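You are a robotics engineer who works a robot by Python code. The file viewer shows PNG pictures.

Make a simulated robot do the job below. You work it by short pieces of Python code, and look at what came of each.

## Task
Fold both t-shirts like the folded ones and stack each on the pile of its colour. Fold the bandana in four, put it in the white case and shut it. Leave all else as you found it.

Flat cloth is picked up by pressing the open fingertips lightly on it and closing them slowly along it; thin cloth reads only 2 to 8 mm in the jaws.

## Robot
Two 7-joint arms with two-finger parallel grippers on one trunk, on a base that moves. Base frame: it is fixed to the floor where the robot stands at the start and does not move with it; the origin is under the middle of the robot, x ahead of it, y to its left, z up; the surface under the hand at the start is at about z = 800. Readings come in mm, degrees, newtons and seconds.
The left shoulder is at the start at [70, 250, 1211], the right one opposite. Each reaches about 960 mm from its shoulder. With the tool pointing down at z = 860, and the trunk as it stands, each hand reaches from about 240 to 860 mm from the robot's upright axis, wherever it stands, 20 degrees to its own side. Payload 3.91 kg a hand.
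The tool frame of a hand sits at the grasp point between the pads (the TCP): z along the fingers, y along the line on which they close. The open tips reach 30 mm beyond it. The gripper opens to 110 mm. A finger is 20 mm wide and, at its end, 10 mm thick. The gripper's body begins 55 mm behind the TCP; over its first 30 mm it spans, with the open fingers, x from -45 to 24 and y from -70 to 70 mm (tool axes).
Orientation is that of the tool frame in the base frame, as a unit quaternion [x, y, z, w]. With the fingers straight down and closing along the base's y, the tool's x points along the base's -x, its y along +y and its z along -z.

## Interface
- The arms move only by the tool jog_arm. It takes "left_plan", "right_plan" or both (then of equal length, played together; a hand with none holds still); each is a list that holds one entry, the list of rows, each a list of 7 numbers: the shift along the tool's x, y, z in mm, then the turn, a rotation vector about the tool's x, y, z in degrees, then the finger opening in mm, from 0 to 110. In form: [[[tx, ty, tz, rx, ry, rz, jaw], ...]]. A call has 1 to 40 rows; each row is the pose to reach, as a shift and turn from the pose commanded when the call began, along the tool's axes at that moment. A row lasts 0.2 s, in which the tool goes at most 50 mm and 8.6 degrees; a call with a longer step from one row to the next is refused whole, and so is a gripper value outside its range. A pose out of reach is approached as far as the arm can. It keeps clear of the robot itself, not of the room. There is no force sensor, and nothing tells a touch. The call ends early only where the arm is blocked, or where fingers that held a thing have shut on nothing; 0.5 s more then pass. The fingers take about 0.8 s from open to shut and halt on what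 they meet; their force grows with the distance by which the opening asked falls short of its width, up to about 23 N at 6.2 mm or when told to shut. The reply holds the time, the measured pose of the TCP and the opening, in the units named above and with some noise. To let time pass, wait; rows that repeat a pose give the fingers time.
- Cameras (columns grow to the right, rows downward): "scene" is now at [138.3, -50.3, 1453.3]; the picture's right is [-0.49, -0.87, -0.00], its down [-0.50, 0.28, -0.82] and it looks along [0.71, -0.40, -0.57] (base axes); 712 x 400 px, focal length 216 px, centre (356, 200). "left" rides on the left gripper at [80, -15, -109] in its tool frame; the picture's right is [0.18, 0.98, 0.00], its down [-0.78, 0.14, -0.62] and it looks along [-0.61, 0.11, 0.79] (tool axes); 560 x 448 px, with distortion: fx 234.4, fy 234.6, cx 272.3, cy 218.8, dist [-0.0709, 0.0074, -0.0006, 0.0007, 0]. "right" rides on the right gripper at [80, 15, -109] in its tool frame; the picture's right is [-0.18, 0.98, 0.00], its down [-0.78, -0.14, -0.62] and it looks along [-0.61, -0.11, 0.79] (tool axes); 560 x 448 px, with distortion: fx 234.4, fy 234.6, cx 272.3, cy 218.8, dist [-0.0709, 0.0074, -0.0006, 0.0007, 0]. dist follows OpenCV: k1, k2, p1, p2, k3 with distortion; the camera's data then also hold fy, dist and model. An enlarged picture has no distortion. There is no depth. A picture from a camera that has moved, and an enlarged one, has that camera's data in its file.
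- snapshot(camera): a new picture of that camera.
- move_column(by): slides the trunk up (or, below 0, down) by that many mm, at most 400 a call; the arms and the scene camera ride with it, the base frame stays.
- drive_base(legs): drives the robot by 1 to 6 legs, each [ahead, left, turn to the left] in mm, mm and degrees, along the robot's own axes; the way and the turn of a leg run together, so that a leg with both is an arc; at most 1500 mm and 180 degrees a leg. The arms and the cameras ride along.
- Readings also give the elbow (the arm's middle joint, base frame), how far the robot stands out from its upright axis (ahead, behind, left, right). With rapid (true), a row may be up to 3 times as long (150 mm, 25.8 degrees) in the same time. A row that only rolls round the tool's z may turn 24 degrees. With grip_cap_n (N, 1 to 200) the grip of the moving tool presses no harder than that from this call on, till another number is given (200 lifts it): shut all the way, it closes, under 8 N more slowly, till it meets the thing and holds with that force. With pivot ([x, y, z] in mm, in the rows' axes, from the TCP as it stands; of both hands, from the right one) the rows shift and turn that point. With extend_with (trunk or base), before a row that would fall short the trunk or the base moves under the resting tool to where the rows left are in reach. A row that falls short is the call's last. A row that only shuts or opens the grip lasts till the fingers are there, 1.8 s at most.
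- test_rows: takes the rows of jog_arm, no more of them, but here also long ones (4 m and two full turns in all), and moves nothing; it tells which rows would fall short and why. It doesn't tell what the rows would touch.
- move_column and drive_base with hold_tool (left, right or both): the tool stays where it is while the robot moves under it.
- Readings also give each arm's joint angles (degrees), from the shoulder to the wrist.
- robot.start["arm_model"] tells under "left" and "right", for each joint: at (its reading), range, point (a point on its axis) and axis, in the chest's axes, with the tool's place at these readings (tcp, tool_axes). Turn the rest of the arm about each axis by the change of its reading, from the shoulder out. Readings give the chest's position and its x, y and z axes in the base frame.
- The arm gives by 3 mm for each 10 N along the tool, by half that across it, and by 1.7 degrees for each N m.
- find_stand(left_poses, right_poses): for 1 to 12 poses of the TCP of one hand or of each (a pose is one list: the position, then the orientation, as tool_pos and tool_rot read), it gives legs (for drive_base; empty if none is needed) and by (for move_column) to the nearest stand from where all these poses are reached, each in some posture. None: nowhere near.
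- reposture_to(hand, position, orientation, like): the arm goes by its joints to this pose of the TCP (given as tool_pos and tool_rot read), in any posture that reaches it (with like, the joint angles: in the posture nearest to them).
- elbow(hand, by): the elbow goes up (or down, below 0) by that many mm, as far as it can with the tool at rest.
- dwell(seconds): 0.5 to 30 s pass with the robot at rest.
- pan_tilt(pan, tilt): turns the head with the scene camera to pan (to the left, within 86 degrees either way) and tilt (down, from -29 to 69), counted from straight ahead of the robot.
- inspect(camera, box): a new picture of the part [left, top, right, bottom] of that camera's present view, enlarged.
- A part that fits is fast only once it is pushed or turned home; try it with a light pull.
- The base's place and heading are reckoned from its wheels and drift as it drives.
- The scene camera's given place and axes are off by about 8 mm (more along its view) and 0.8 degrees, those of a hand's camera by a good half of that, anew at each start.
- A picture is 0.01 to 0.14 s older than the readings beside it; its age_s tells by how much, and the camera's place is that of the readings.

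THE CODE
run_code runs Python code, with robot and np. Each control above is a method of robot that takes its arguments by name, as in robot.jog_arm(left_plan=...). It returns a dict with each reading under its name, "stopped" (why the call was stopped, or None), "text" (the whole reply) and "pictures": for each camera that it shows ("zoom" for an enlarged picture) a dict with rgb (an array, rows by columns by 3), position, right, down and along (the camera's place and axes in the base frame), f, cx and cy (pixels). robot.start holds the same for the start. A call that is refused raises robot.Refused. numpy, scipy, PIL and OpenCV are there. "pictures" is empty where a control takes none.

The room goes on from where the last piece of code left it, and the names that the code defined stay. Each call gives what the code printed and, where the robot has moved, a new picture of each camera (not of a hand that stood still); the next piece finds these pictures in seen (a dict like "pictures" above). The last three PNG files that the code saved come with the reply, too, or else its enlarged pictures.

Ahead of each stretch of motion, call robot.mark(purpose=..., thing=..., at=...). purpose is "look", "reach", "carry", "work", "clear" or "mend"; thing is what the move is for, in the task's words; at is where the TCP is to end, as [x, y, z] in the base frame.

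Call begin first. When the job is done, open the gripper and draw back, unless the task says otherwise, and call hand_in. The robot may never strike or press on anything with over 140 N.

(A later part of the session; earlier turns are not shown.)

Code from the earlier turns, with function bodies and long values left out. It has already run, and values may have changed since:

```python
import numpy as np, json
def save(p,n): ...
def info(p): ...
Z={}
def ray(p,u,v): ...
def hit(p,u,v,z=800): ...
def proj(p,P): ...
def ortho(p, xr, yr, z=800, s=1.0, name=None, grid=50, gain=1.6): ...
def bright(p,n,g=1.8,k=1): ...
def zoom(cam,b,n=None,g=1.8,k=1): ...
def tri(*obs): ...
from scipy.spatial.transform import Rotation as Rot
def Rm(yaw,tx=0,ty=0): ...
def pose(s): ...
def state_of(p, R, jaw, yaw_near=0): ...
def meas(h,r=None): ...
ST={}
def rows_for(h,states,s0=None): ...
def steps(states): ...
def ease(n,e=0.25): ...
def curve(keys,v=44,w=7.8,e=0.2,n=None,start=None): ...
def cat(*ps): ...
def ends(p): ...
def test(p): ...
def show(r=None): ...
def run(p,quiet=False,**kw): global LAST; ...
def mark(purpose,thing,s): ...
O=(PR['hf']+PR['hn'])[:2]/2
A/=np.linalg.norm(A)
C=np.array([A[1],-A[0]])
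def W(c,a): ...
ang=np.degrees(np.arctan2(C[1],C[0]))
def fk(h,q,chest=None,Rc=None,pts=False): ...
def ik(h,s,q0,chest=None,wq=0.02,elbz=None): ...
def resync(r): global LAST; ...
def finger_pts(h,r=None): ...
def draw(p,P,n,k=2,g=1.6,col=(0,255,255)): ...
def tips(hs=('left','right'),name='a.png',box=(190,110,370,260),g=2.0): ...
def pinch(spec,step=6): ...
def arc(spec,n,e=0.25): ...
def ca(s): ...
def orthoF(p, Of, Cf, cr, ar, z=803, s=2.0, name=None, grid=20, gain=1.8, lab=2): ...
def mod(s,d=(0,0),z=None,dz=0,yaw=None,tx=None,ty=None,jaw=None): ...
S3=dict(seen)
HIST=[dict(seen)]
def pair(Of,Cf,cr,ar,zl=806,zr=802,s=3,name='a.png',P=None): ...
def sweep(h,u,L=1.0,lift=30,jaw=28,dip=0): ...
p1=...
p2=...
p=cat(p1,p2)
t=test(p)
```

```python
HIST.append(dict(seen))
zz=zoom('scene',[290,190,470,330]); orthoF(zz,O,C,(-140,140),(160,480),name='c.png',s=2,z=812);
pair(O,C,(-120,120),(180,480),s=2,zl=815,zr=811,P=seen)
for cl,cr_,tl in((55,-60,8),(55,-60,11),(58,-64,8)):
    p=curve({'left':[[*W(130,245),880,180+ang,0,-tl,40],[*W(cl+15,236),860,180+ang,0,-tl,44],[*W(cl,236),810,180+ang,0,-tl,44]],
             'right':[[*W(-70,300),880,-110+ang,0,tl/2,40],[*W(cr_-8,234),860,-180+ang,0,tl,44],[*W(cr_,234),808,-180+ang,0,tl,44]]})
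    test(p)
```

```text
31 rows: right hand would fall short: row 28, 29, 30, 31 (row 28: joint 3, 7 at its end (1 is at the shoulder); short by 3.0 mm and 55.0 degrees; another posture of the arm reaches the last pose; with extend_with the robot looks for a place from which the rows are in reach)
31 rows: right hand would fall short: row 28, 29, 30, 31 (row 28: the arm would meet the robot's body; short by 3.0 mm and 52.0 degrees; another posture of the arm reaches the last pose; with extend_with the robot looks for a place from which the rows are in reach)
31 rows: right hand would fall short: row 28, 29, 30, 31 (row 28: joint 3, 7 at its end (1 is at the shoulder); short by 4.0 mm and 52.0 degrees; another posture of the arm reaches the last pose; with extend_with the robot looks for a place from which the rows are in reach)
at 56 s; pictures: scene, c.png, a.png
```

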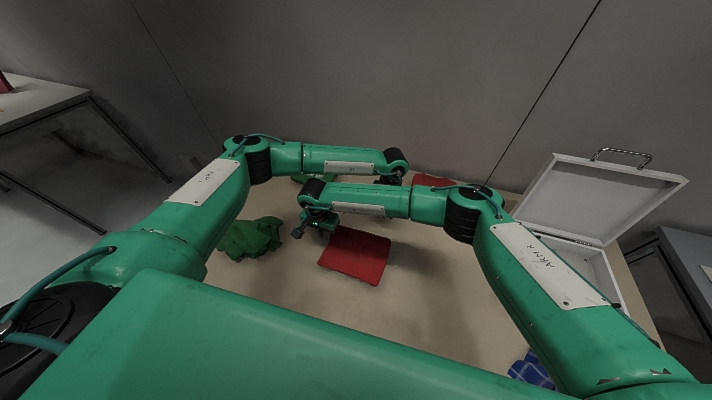

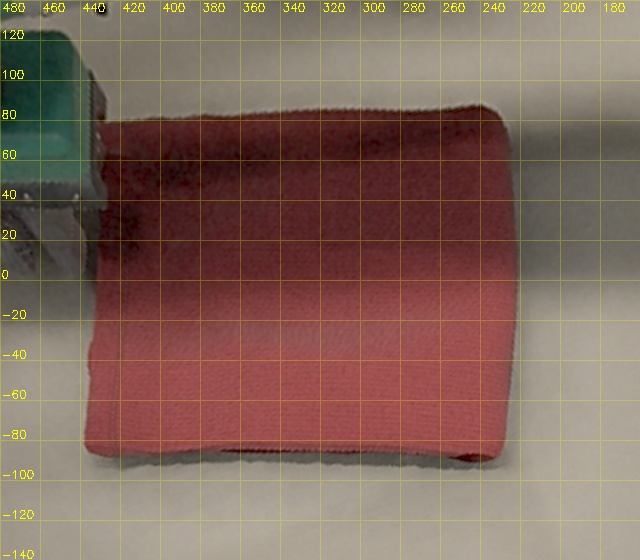

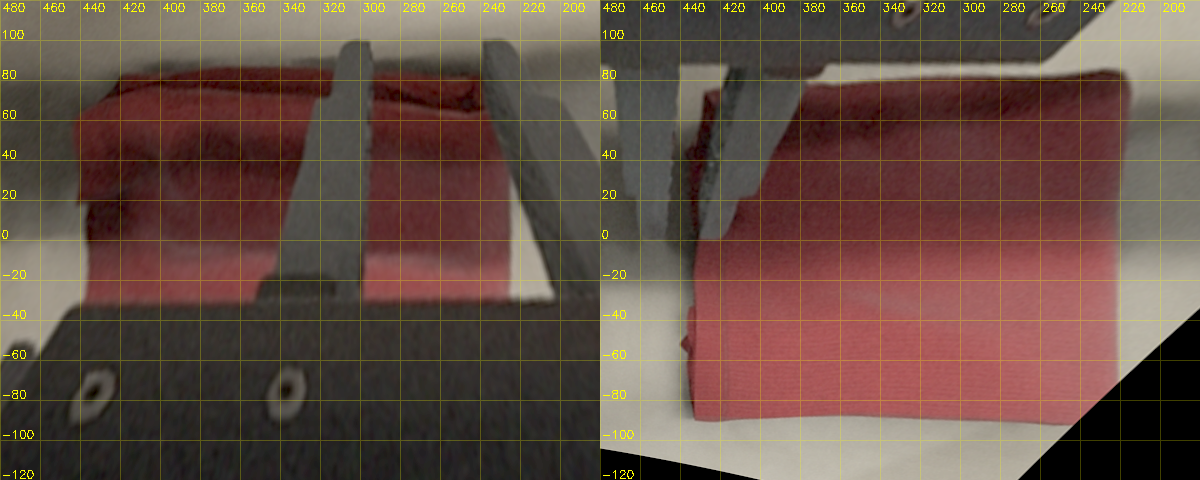

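```python
def rows_for(h,states,s0=None):
    p0,R0=pose(ST[h] if s0 is None else s0); out=[]; prev=np.zeros(3)
    for s in states:
        p,R=pose(s); v=Rot.from_matrix(R0.T@R).as_rotvec(degrees=True); n=np.linalg.norm(v)
        if n>90:
            v2=v*(n-360)/n
            if np.linalg.norm(v2-prev)<np.linalg.norm(v-prev): v=v2
        prev=v
        out.append([float(x) for x in np.r_[R0.T@(p-p0),v,np.clip(s[6],0,110)]])
    return out
for cl,cr_,tl in((55,-60,8),(55,-60,11),(58,-64,8),(58,-64,5)):
    p=curve({'left':[[*W(130,245),880,180+ang,0,-tl,40],[*W(cl+15,236),860,180+ang,0,-tl,44],[*W(cl,236),810,180+ang,0,-tl,44]],
             'right':[[*W(-70,300),880,-110+ang,0,tl/2,40],[*W(cr_-8,234),860,-180+ang,0,tl,44],[*W(cr_,234),808,-180+ang,0,tl,44]]})
    test(p)
```

```text
31 rows: every row is in reach
31 rows: every row is in reach
31 rows: every row is in reach
31 rows: every row is in reach
at 56 s; pictures: scene
```

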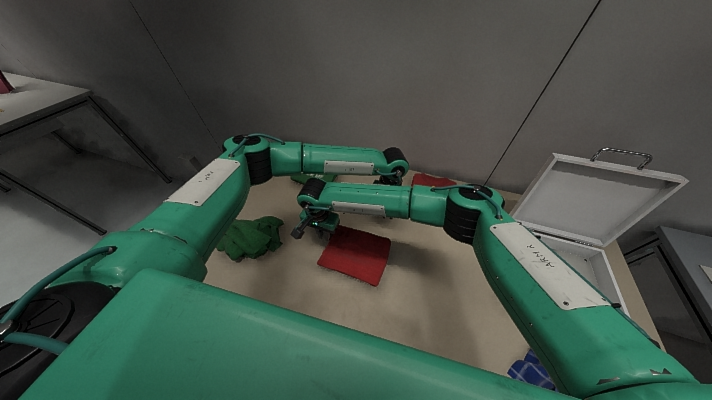

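```python
cl,cr_,tl=56,-63,10
p=curve({'left':[[*W(135,250),880,180+ang,5,-tl,40],[*W(cl,238),848,180+ang,10,-tl,40]],
         'right':[[*W(-75,285),880,-130+ang,5,tl,36],[*W(cr_,236),845,-180+ang,10,tl,40]]},w=8.2,e=0.15)
t=test(p)
if 'every row' in t['text']:
    mark('reach','red t-shirt',p['right'][-1]); run(p); pair(O,C,(-120,120),(160,360),s=3,zl=812,zr=808)
```

```text
26 rows: every row is in reach
left tip [520.  159.  847.6 175.4   9.7 -10.1  39.8] err [-0.2  0.1 -0.4  0.1 -0.3 -0.1] J [75, 13, -101, 88, -98, 87, 73] elb [459, 464, 1163]
right tip [ 401.3  168.2  845.4 -184.4   10.    10.    39.4] err [-0.1  1.6  0.4  0.2 -0.  -0. ] J [42, 21, -79, 120, -144, 94, 93] elb [340, -229, 989]
t 61.8 base [10.5, 142.1, 0.1] chest [15.3, 142.8, 1269.8] stopped None
at 62 s; pictures: scene, right, left, a.png
```

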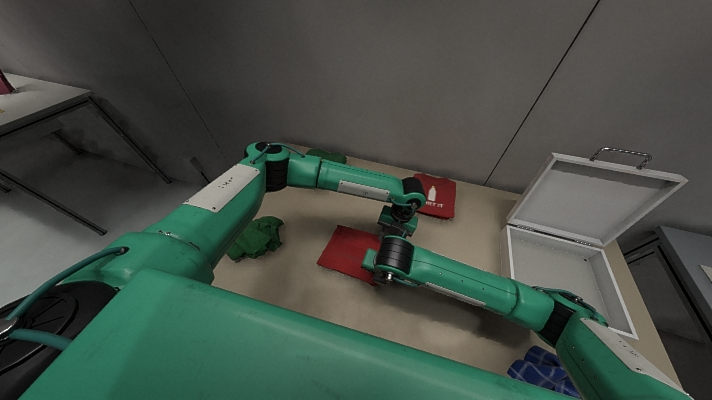

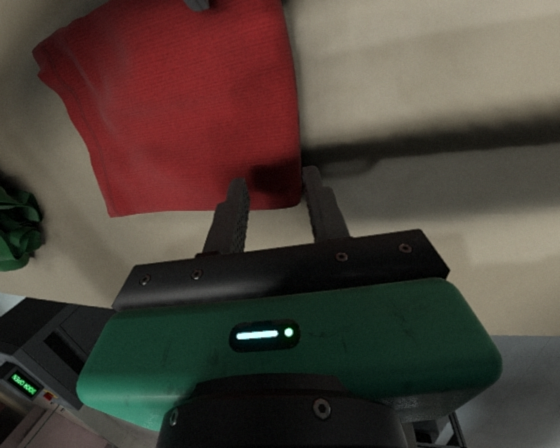

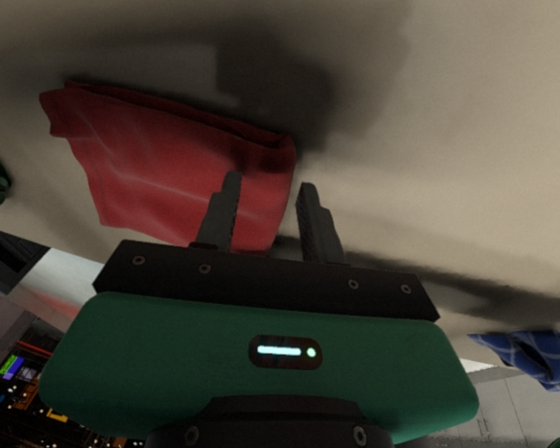

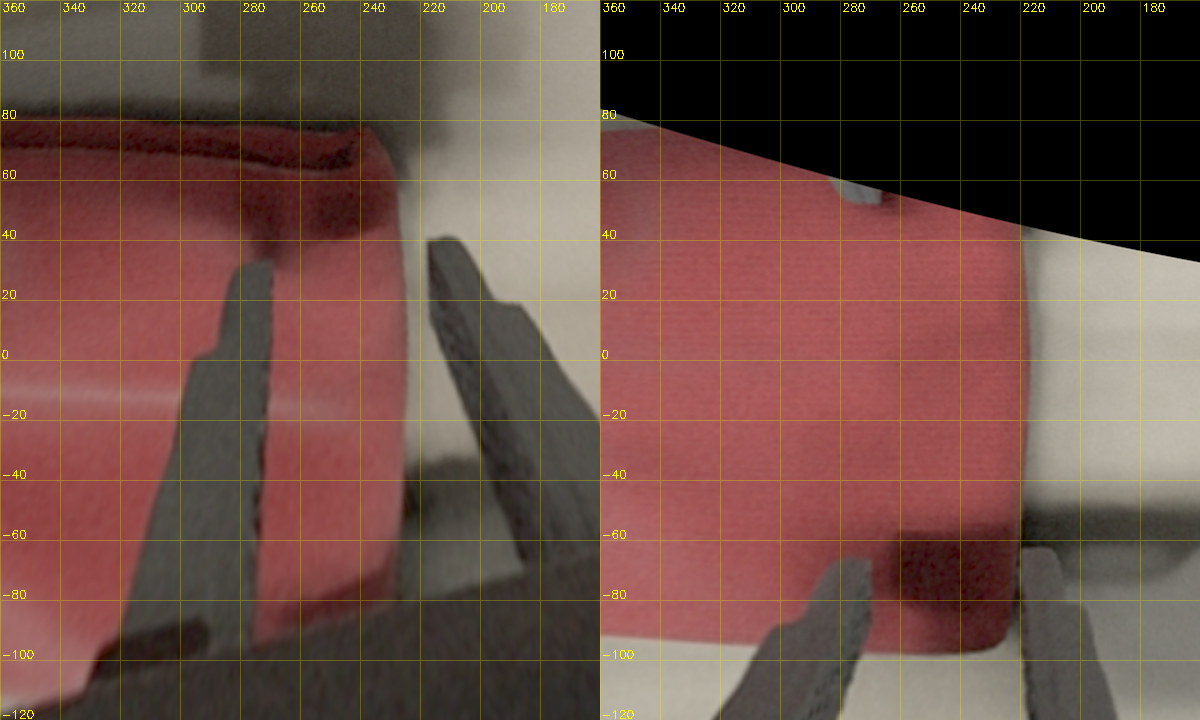

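```python
p=curve({'left':[[*W(53,242),828,180+ang,10,-tl,40],[*W(53,242),807,180+ang,10,-tl,40]],'right':[[*W(-65,235),825,-180+ang,10,tl,40],[*W(-65,235),803,-180+ang,10,tl,40]]},v=16,e=0.35)
mark('reach','red t-shirt',p['left'][-1]); r=run(p); tips(box=(170,110,370,260),name='a.png')
```

```text
left tip [517.8 163.4 809.  175.5   9.9  -9.8  40.2] err [ 0.3  0.3  2.   0.1 -0.1  0.2] J [72, 12, -103, 85, -101, 84, 72] elb [453, 461, 1143]
right tip [ 398.6  167.1  804.4 -184.5   10.    10.1   39.4] err [-0.7  1.4  1.4  0.1 -0.   0.1] J [39, 22, -82, 116, -148, 89, 92] elb [325, -234, 978]
t 63.2 base [10.5, 142.0, 0.1] chest [14.4, 142.4, 1270.1] stopped None
at 63 s; pictures: scene, right, left, a.png
```

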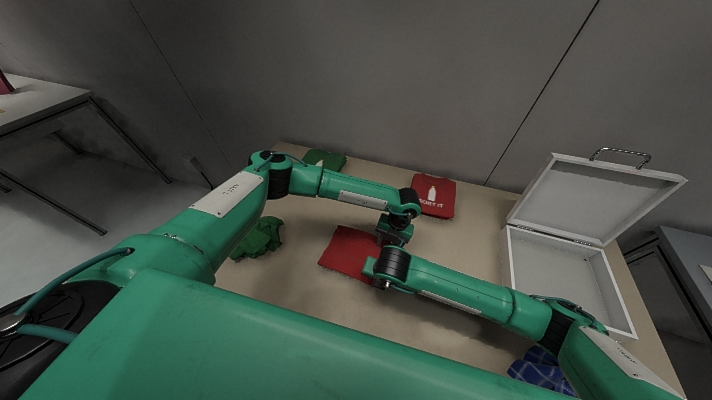

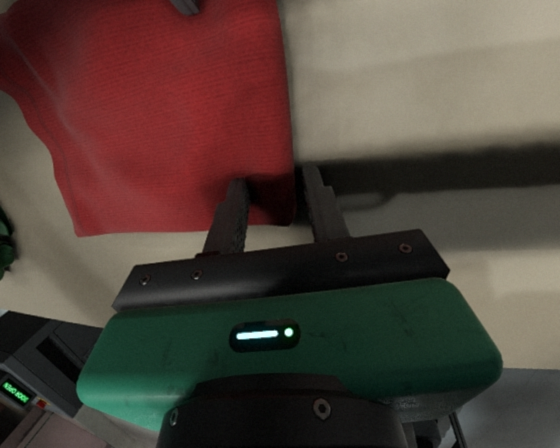

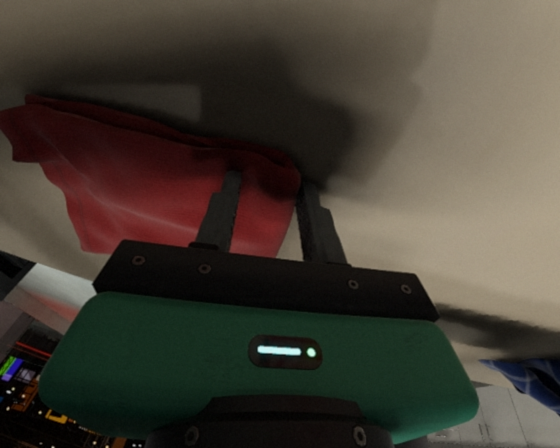

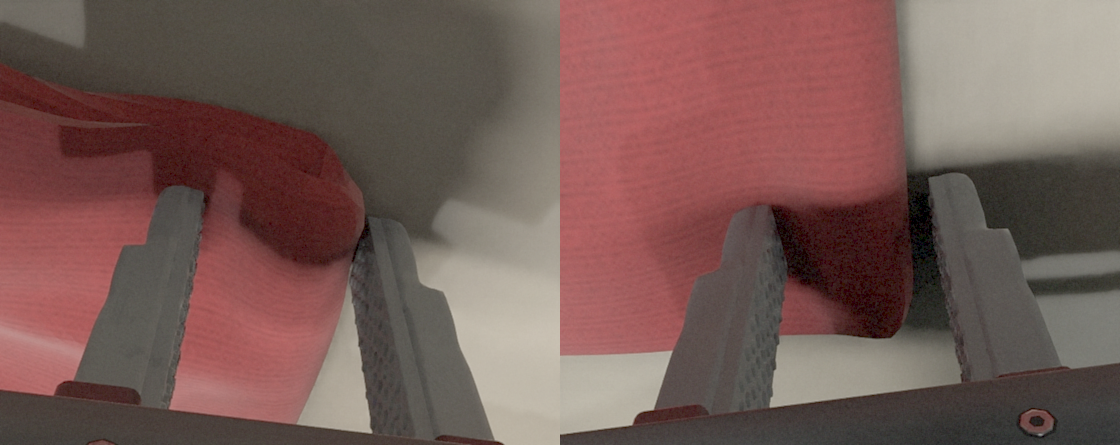

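```python
p=pinch({'left':(14*A,805.5),'right':(15*A,801)}); mark('work','red t-shirt',p['left'][-1]); run(p); tips(box=(170,110,370,260),name='a.png')
zp=zoom('scene',[395,155,480,230]); ortho(zp,(620,980),(-120,170),z=825,s=2.5,name='b.png',grid=20);
```

```text
left tip [518.  175.1 809.8 175.1  10.2 -10.    9. ] err [-0.7 -1.9  4.3 -0.3  0.2 -0. ] J [72, 14, -103, 86, -101, 85, 72] elb [452, 471, 1145]
right tip [ 400.4  180.9  805.3 -184.6   10.3   10.2    8.6] err [-0.1  0.3  4.3  0.   0.3  0.2] J [39, 20, -81, 115, -148, 89, 92] elb [328, -221, 975]
t 65.5 base [10.5, 142.0, 0.1] chest [13.7, 141.8, 1269.7] stopped None
at 66 s; pictures: scene, right, left, a.png, b.png
```

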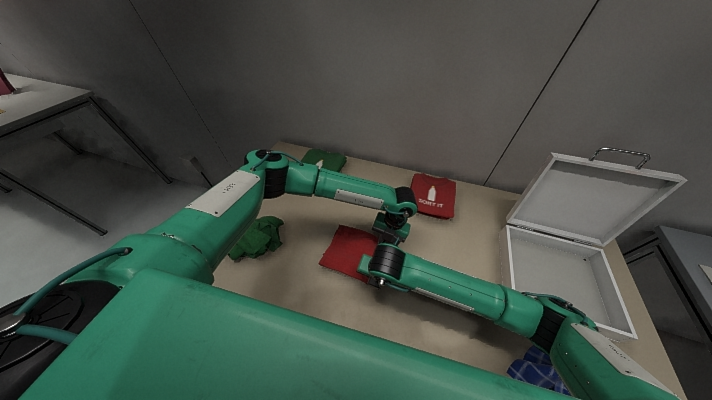

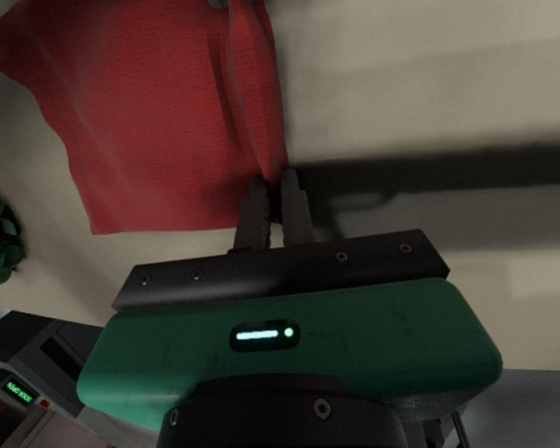

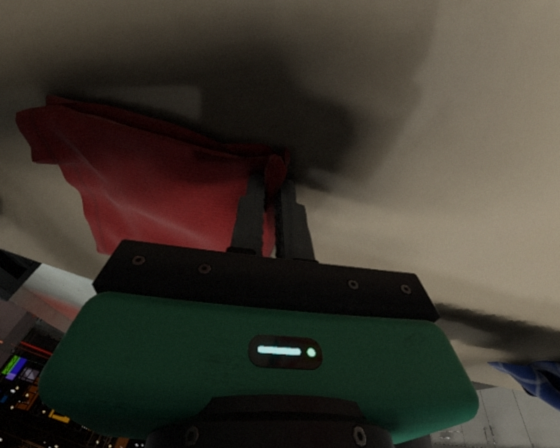

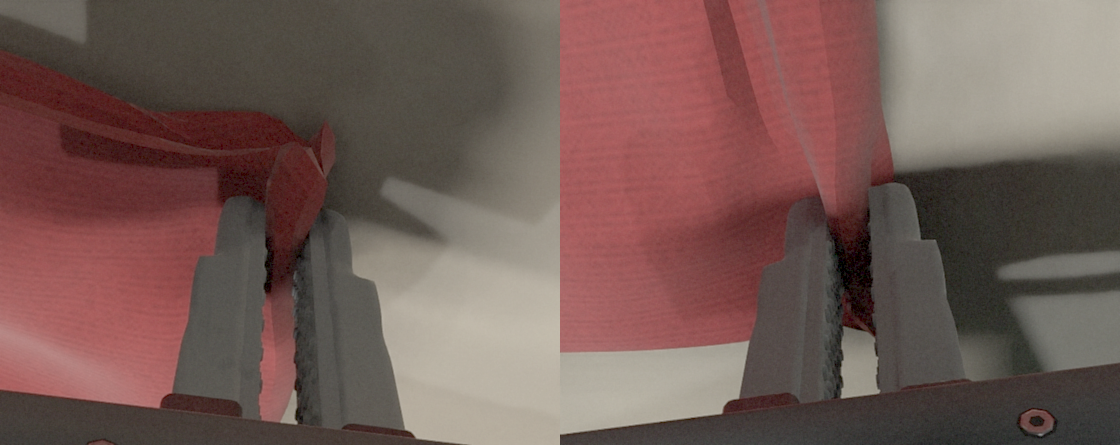

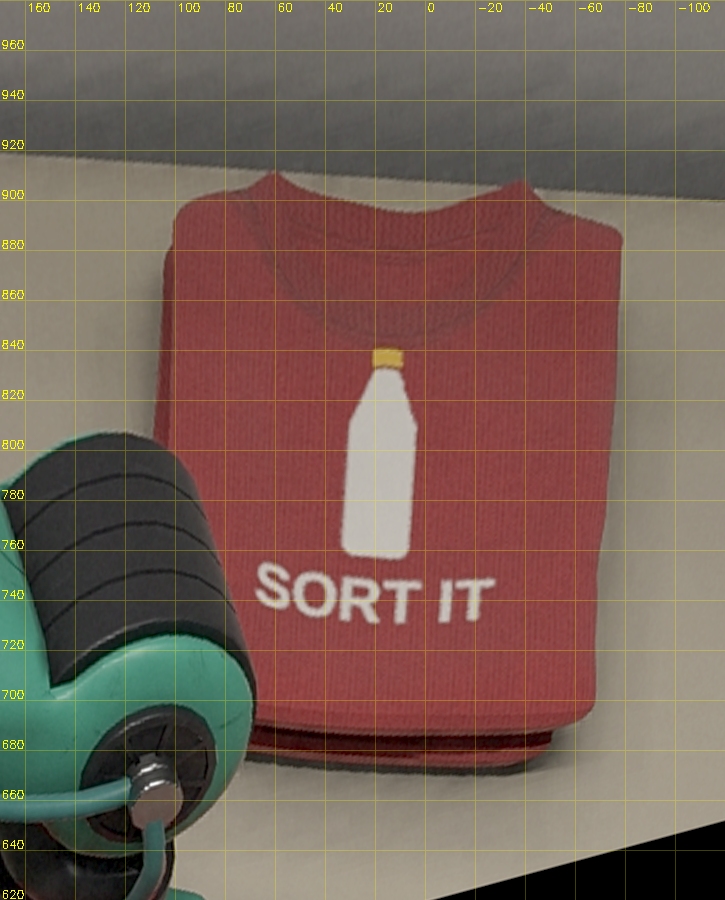

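```python
HIST.append(dict(seen))
def tri2d(obs):
    A_=[];b=[]
    for p,u,v in obs:
        d=ray(p,u,v); n=np.array([-d[1],d[0]]); n/=np.linalg.norm(n); A_.append(n); b.append(n@p['position'][:2])
    return np.linalg.lstsq(np.array(A_),np.array(b),rcond=None)[0]
def darkcol(p,v,u0,u1):
    g=p['rgb'][v,u0:u1].astype(float).sum(1); i=g.argmin(); w=np.clip(np.median(g)-g[max(i-2,0):i+3],0,None); return u0+max(i-2,0)+(w*np.arange(len(w))).sum()/w.sum()
sa=S3['scene']; sb=seen['scene']
print('wall seam',tri2d([(sa,darkcol(sa,40,490,530),40),(sb,darkcol(sb,40,555,595),40),(sa,darkcol(sa,120,460,495),120),(sb,darkcol(sb,120,505,545),120)]))
print('table back edge',hit(sb,484,186),hit(sb,280,141))
def both(M,z,phi,tx,d=118.2,tl=10,jaw=0,dz=4.0,skew=0):
    u=np.array([np.cos(np.radians(phi)),np.sin(np.radians(phi))]); v=np.array([-u[1],u[0]]); M=np.array(M,float)
    return {'left':np.r_[M+u*d/2+v*skew,z+dz/2,phi+180,tx,-tl,jaw],'right':np.r_[M-u*d/2-v*skew,z-dz/2,phi-180,tx,tl,jaw]}
def keys(*B): return {h:[b[h] for b in B] for h in B[0]}
M0=(ST['left'][:2]+ST['right'][:2])/2
K=[both(M0+25*A,900,ang,0,skew=2),both(M0+35*A+25*C,1020,ang+12,-8,skew=2),both([640,110],1052,50,-22,skew=1),both([800,20],1052,87.5,-35)]
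pc=curve(keys(*K),v=40,w=7)
test(pc)
pl=curve(keys(both([885,13],1040,87.5,-38),both([860,14],990,87.5,-40),both([725,19],852,87.5,-50)),start=ends(pc),v=30)
test(cat(pc,pl));
```

```text
wall seam [ 965.8 -212.2]
table back edge [ 924.9 -206.2  800. ] [993.9 821.1 800. ]
23 rows: every row is in reach
38 rows: left hand would fall short: row 37, 38 (row 37: joint 5, 7 at its end (1 is at the shoulder); short by 7.0 mm and 1.0 degrees; another posture of the arm reaches the last pose; with extend_with the robot looks for a place from which the rows are in reach)
right hand would fall short: row 38 (row 38: joint 5 at its end (1 is at the shoulder); short by 7.0 mm and 1.0 degrees; another posture of the arm reaches the last pose; with extend_with the robot looks for a place from which the rows are in reach)
at 66 s; pictures: scene
```

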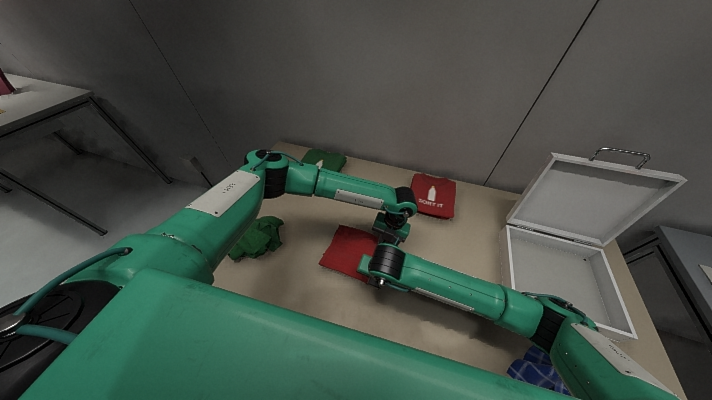

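```python
for tx in(-44,-40,-36):
    pl=curve(keys(both([885,13],1040,87.5,-36),both([860,14],990,87.5,-36),both([722,19],850,87.5,tx)),start=ends(pc),v=30)
    t=test(cat(pc,pl))
    if 'every row' in t['text']: break
print(tx)
mark('carry','red t-shirt',pc['right'][-1]); run(pc); zoom('scene',[370,100,520,250],'a.png',k=1.5);
```

```text
38 rows: every row is in reach
-44
left tip [ 802.3   80.6 1053.4  267.3  -35.1   -9.9    7. ] err [-0.2  1.5 -0.6 -0.2 -0.1  0.1] J [86, 9, -89, 70, -120, 63, 152] elb [476, 438, 1243]
right tip [ 797.   -37.3 1050.5  -92.8  -35.    10.     7.8] err [-0.4  1.7  0.5 -0.3 -0.  -0. ] J [93, 38, -100, 87, -113, 54, -31] elb [411, -334, 1283]
t 71.2 base [10.5, 142.0, 0.1] chest [16.9, 141.8, 1269.7] stopped None
at 72 s; pictures: scene, right, left, a.png
```

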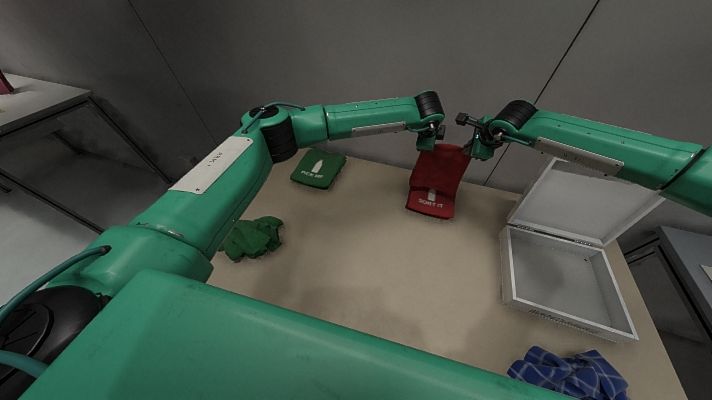

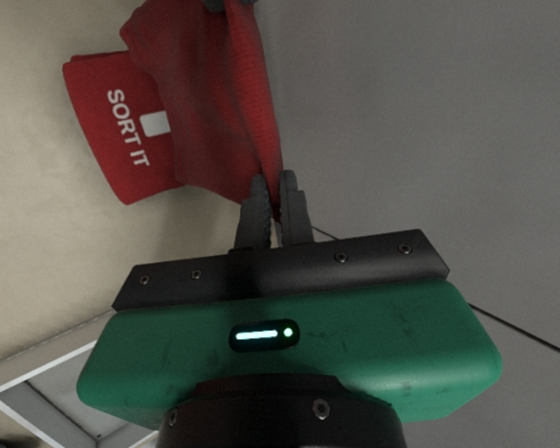

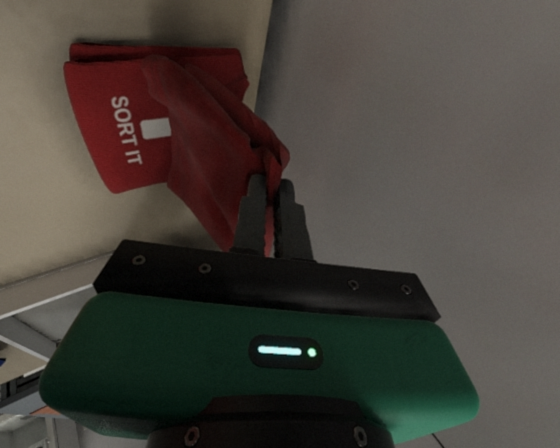

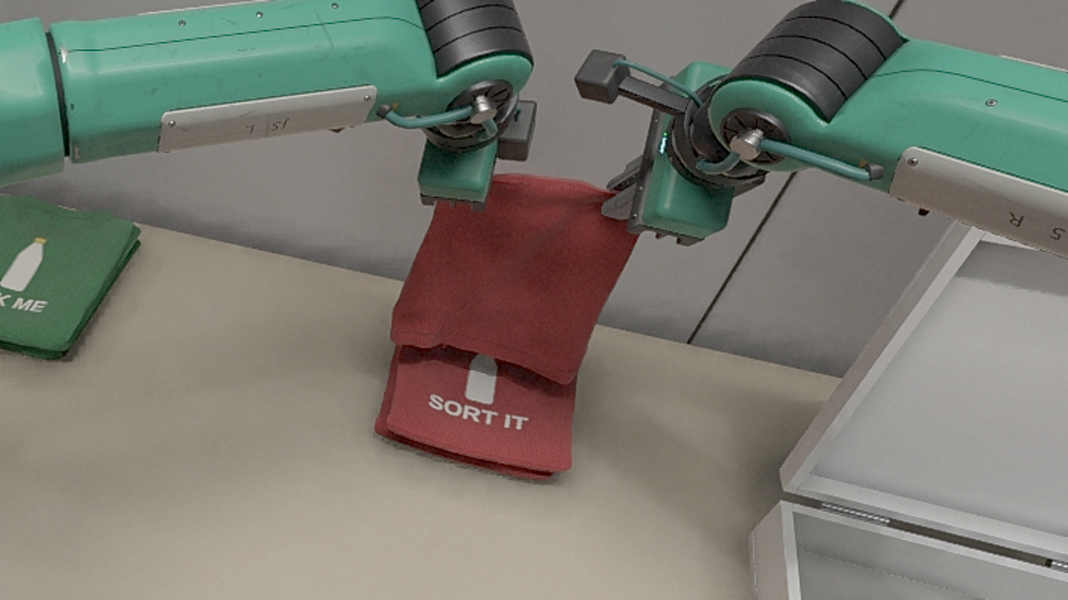

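```python
HIST.append(dict(seen)); s=seen
za=zoom('scene',[370,100,520,250])
print('hem R',tri((za,572/1.5,384/1.5),(s['left'],167,183),(s['right'],178,182)))
print('hem L',tri((za,393/1.5,341/1.5),(s['left'],146,60),(s['right'],121,33)))
print('pile T',tri((za,519/1.5,428/1.5),(s['left'],127,161),(s['right'],133,164)))
print('pile cornerR',tri((s['left'],111,191),(s['right'],126,204)),hit(s['left'],111,191,828),hit(s['right'],126,204,824))
print('pile cornerL',tri((s['left'],65,64),(s['right'],63,66)),hit(s['left'],65,64,828),hit(s['right'],63,66,824))
print('pile far L',hit(s['left'],240,49,828),hit(s['left'],248,82,828))
ortho(s['left'],(620,980),(-120,170),z=828,s=2,name='a.png',grid=20);ortho(s['right'],(620,980),(-120,170),z=824,s=2,name='b.png',grid=20);
```

```text
hem R (array([762.8, -55. , 865.2]), [2.1, 2.7, 1.4])
hem L (array([766.9, 110.6, 874.4]), [4.9, 1.8, 4.2])
pile T (array([722.5, -18.7, 837.6]), [2.6, 0.8, 1.9])
pile cornerR (array([689.9, -66.2, 831.4]), [2.4, 2.4]) [687.1 -68.9 828. ] [691.7 -68.  824. ]
pile cornerL (array([699.4,  98.9, 828.6]), [1.1, 1.1]) [698.3  98.7 828. ] [700.2  99.9 824. ]
pile far L [893.4 102.7 828. ] [908.7  60.1 828. ]
at 72 s; pictures: a.png, b.png
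```

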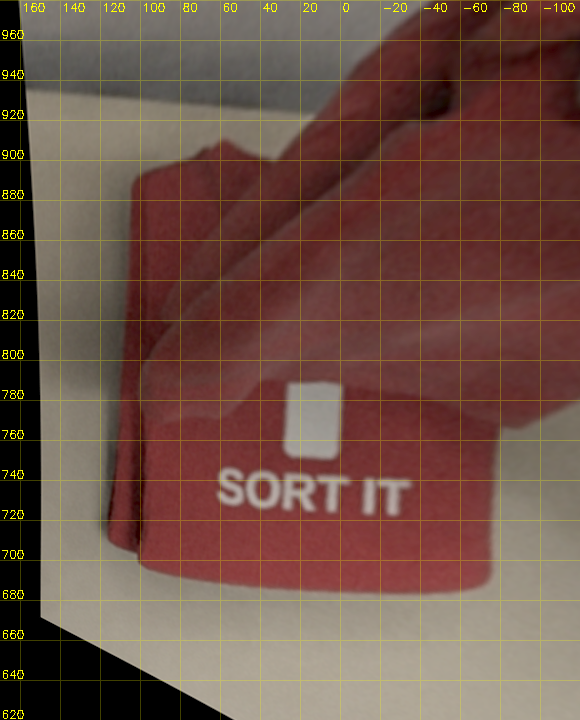

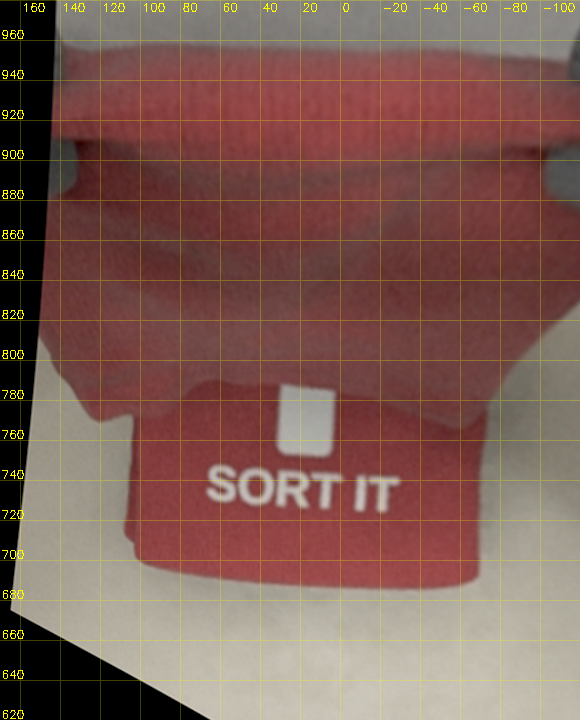

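```python
zc0=Z['case']; sb=HIST[-2]['scene']
print('lid TL',tri((zc0,688/2,69/2),(sb,551,153)))
print('lid TR',tri((zc0,1154/2,153/2),(sb,687,180)))
print('rim FL',tri((zc0,547/2,598/2),(sb,510,300)))
print('rim FR',tri((zc0,980/2,733/2),(sb,638,338)))
print('rim BL',tri((zc0,558/2,351/2),(sb,505,226)))
for x0,tx0 in((935,-52),(930,-50),(925,-48)):
    K=[both([x0-12,11],1040,87.5,tx0),both([x0,10],1016,87.5,tx0),both([x0-40,12],998,87.5,tx0),both([810,15],935,87.5,-46),both([720,18],850,87.5,-44)]
    pl=cat(curve(keys(*K[:2]),v=34),curve(keys(*K[2:]),start=K[1],v=26))
    t=test(pl)
    if 'every row' in t['text']: break
```

```text
lid TL (array([ 766.5, -238.9, 1104.5]), [0.2, 0.2])
lid TR (array([ 723.2, -521.6, 1110.8]), [1.4, 1.4])
rim FL (array([ 432.5, -214.4,  834. ]), [3.1, 3.1])
rim FR (array([ 401.9, -482.4,  862.2]), [2.4, 2.4])
rim BL (array([ 689.1, -235.1,  843.9]), [1.7, 1.7])
19 rows: every row is in reach
at 72 s; pictures: scene
```

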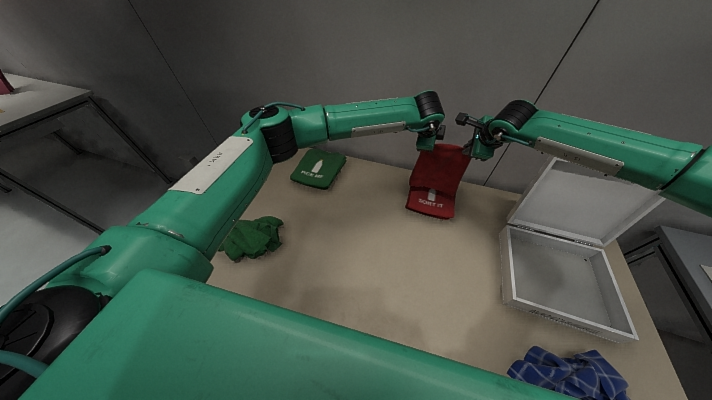

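```python
p=curve(keys(*K[:2]),v=32,e=0.35)
mark('carry','red t-shirt',p['right'][-1]); run(p); za=zoom('scene',[370,100,520,250],'a.png',k=1.5); zoom('left',[60,0,340,230],'b.png',g=2.2,k=1.5);
```

```text
left tip [ 938.7   70.4 1017.7  267.7  -51.9  -10.2    7. ] err [ 1.1  1.4 -0.3  0.2  0.1 -0.2] J [80, -5, -90, 35, -130, 37, 141] elb [470, 338, 1206]
right tip [ 931.9  -48.1 1015.1  -92.7  -51.9   10.5    7.8] err [-0.5  0.9  1.1 -0.2  0.1  0.5] J [85, 27, -100, 61, -126, 32, -34] elb [446, -268, 1236]
t 73.7 base [10.5, 142.1, 0.1] chest [17.5, 141.5, 1272.0] stopped None
at 75 s; pictures: scene, right, left, a.png, b.png
```

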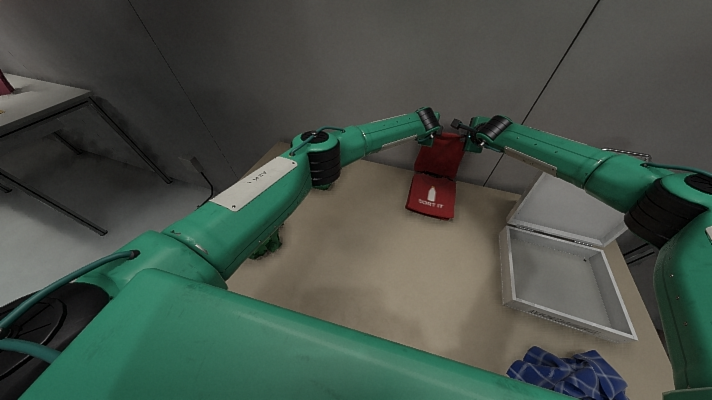

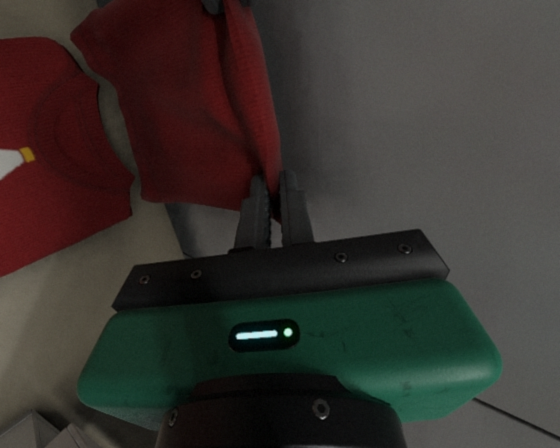

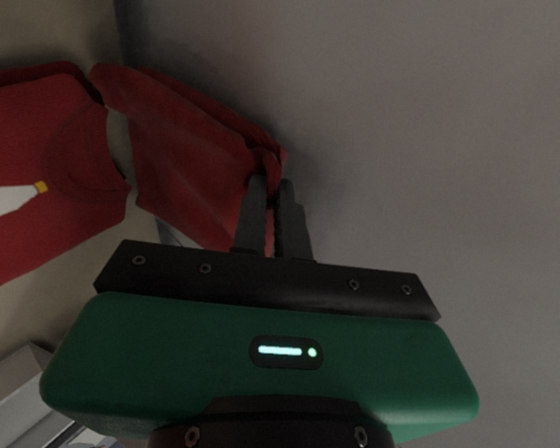

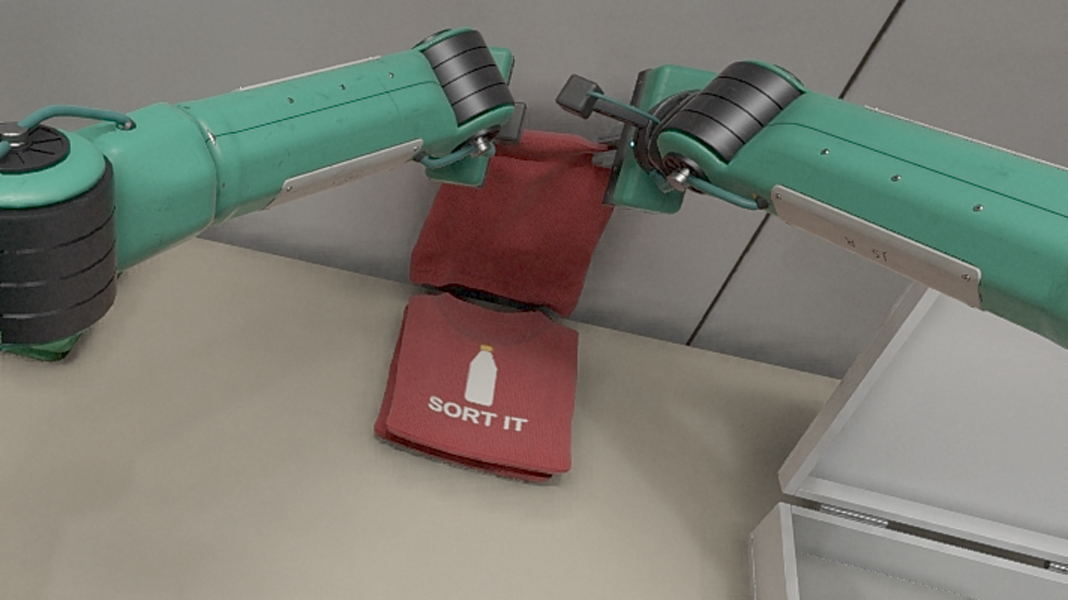

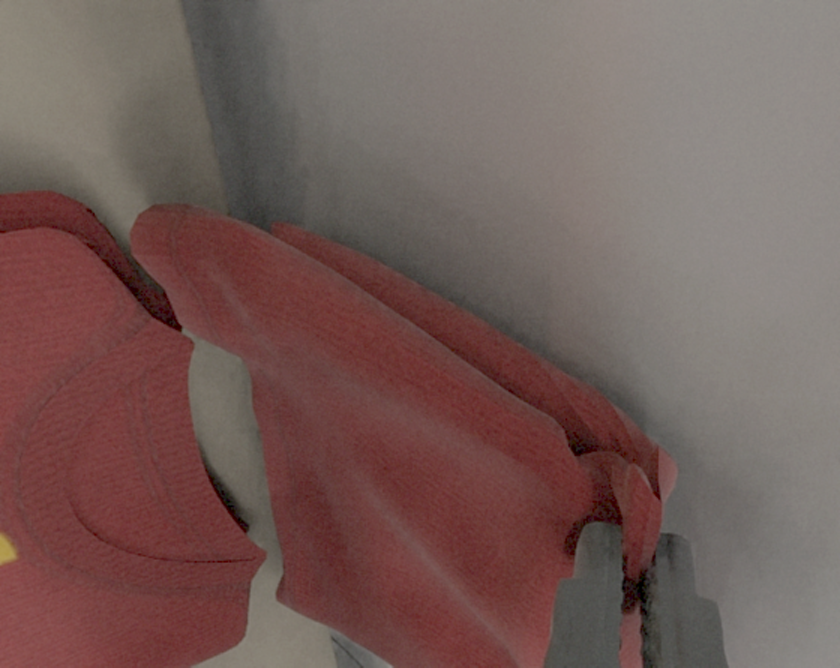

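```python
HIST.append(dict(seen))
K=[both([895,11],1006,87.5,-50),both([850,12],978,87.5,-48),both([800,14],930,87.5,-46),both([755,15],882,87.5,-45),both([722,16],852,87.5,-44)]
p=curve(keys(*K),v=24,e=0.25); t=test(p)
if 'every row' in t['text']:
    mark('carry','red t-shirt',p['right'][-1]); run(p); za=zoom('scene',[380,140,490,240],'a.png',k=1.5); tips(box=(160,60,440,260),name='b.png')
```

```text
16 rows: every row is in reach
left tip [724.5  76.  856.7 267.5 -44.7 -10.3   7.4] err [-0.1  1.   2.7 -0.  -0.7 -0.3] J [62, 12, -90, 80, -159, 57, 170] elb [430, 458, 1088]
right tip [718.5 -42.1 851.6 -92.5 -44.4   9.8   7.8] err [-1.   0.9  1.6 -0.  -0.4 -0.2] J [68, 42, -100, 96, -158, 45, -4] elb [372, -356, 1153]
t 78.3 base [10.5, 142.0, 0.1] chest [15.5, 141.6, 1270.3] stopped None
at 78 s; pictures: scene, right, left, a.png, b.png
```

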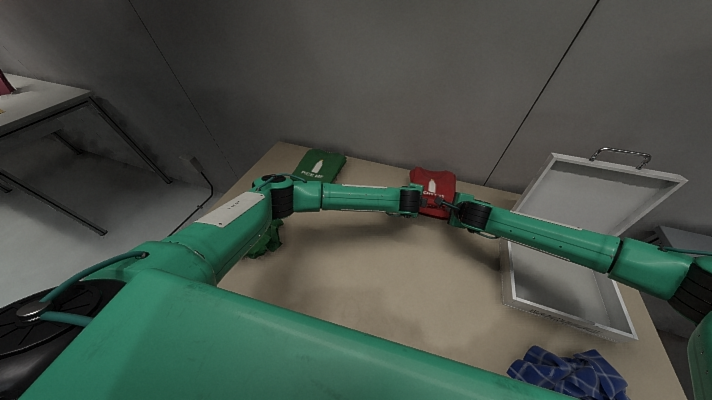

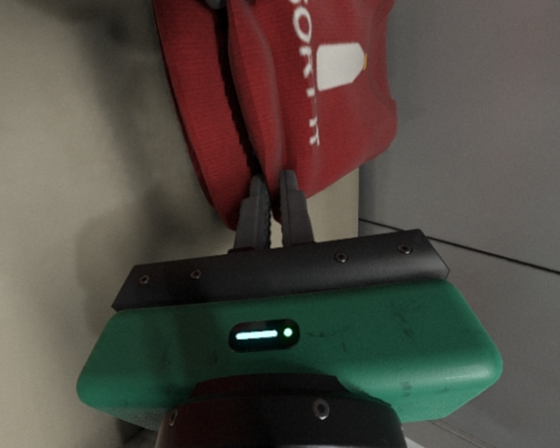

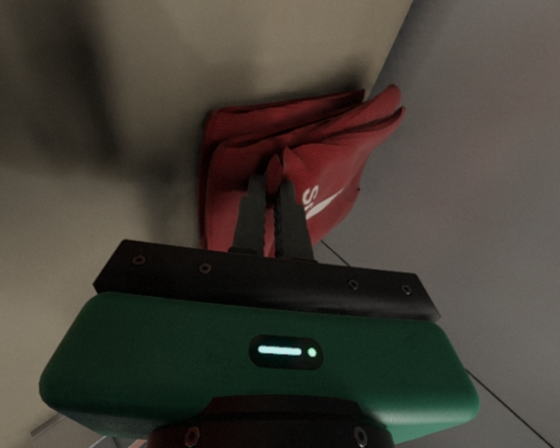

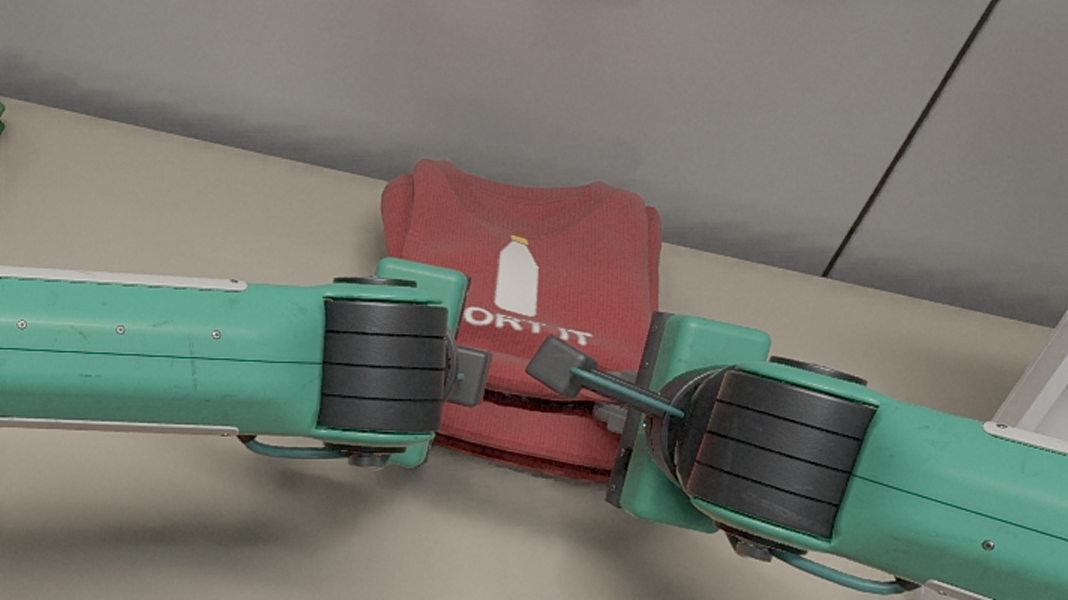

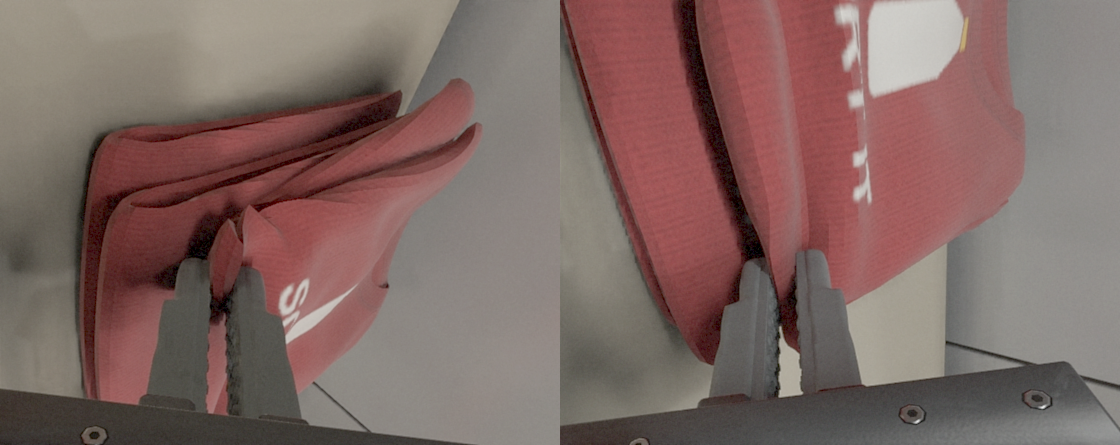

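```python
HIST.append(dict(seen)); s=seen
zr_=zoom('right',[280,0,420,170],'a.png',g=2.2,k=1.5); zl_=zoom('left',[300,70,430,220],'b.png',g=2.2,k=1.5)
print('cap',tri((za,519/1.5,240/1.5),(s['right'],365.5,62)))
print('bottle bottom R',tri((za,536/1.5,315/1.5),(s['right'],318,89)))
print('shoulder L',tri((za,416/1.5,162/1.5),(s['left'],405,109)))
print('hem L',tri((za,384/1.5,190/1.5),(s['left'],395,85)))
ortho(za,(640,1000),(-120,170),z=852,s=2.5,name='c.png',grid=20);
```

```text
cap (array([853.5,  22.6, 847.6]), [1.7, 1.7])
bottle bottom R (array([787.3,   9.1, 843.6]), [0.3, 0.3])
shoulder L (array([895.3, 102.1, 863.9]), [0.8, 0.8])
hem L (array([877.1, 121. , 849.3]), [0.2, 0.2])
at 78 s; pictures: a.png, b.png, c.png
```

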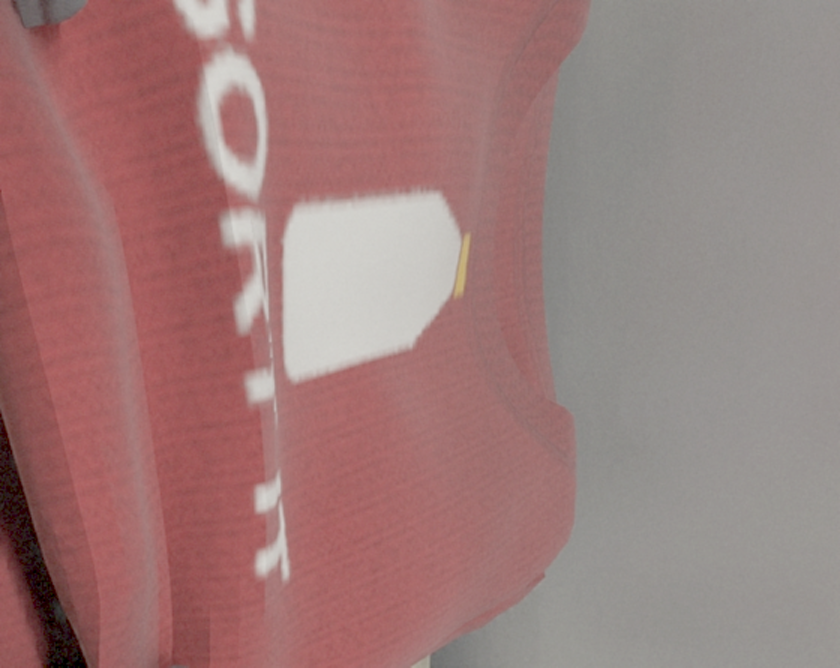

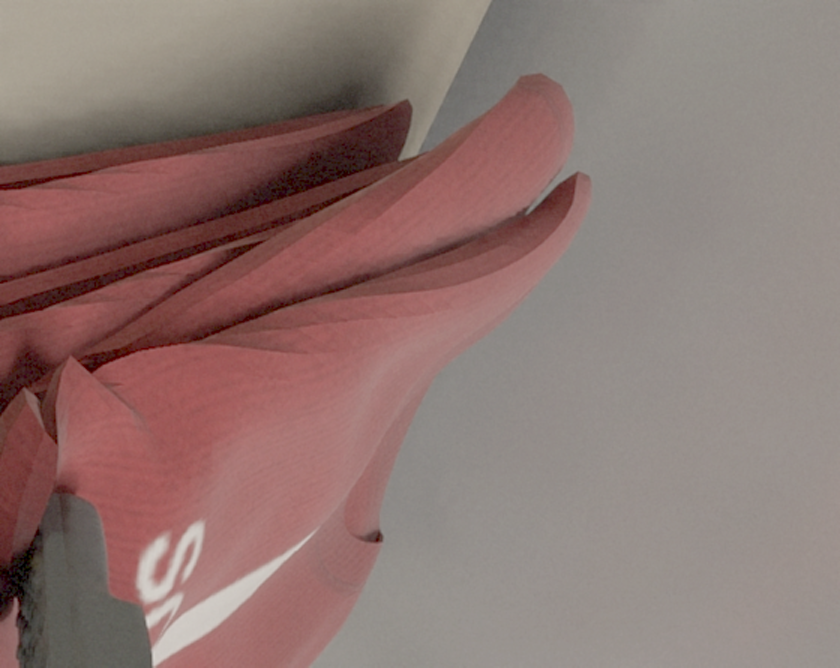

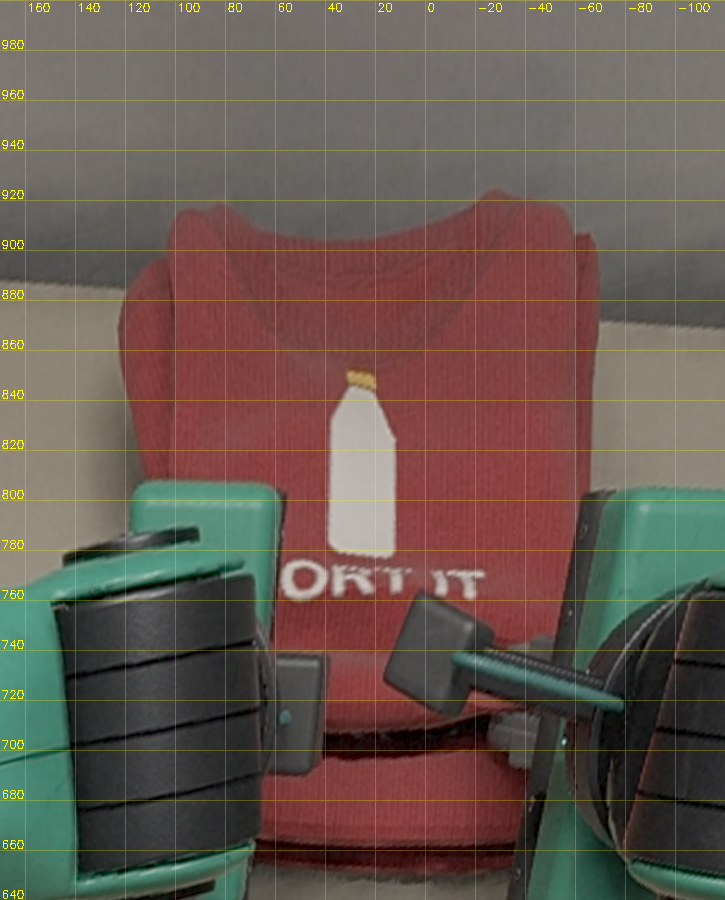

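```python
K=[both([714,13],857,87.5,-43),both([706,11],857,87.5,-42)]
R_=[both([703,11],858,87.5,-41,jaw=16),both([696,11],860,87.5,-38,jaw=24),both([682,12],862,87.5,-33,jaw=26,d=122),both([662,13],866,87.5,-27,jaw=28,d=130),both([638,14],878,87.5,-20,jaw=32,d=150),both([618,15],898,87.5,-14,jaw=36,d=175),both([608,15],915,87.5,-10,jaw=40,d=195)]
p={h:np.array([b[h] for b in K+R_]) for h in('left','right')}; t=test(p)
if 'every row' in t['text']:
    mark('carry','red t-shirt',K[-1]['right']); run({h:p[h][:2] for h in p},quiet=True)
    mark('clear','red t-shirt',R_[-1]['right']); run({h:p[h][2:] for h in p}); za=zoom('scene',[380,140,490,240],'a.png',k=1.5); ortho(za,(640,1000),(-120,170),z=850,s=2.5,name='c.png',grid=20);
```

```text
9 rows: every row is in reach
left tip [612.4 113.6 917.2 267.4  -9.9 -10.   40.2] err [ 0.2  1.2  0.2 -0.1  0.1  0. ] J [69, 18, -83, 92, -116, 78, 159] elb [440, 501, 1134]
right tip [603.5 -81.4 913.8 -92.6 -10.   10.3  39.8] err [-0.3  1.   0.8 -0.1 -0.   0.3] J [84, 51, -103, 106, -103, 60, -30] elb [348, -404, 1236]
t 81.9 base [10.5, 142.1, 0.1] chest [16.4, 141.5, 1269.4] stopped None
at 82 s; pictures: scene, right, left, a.png, c.png
```

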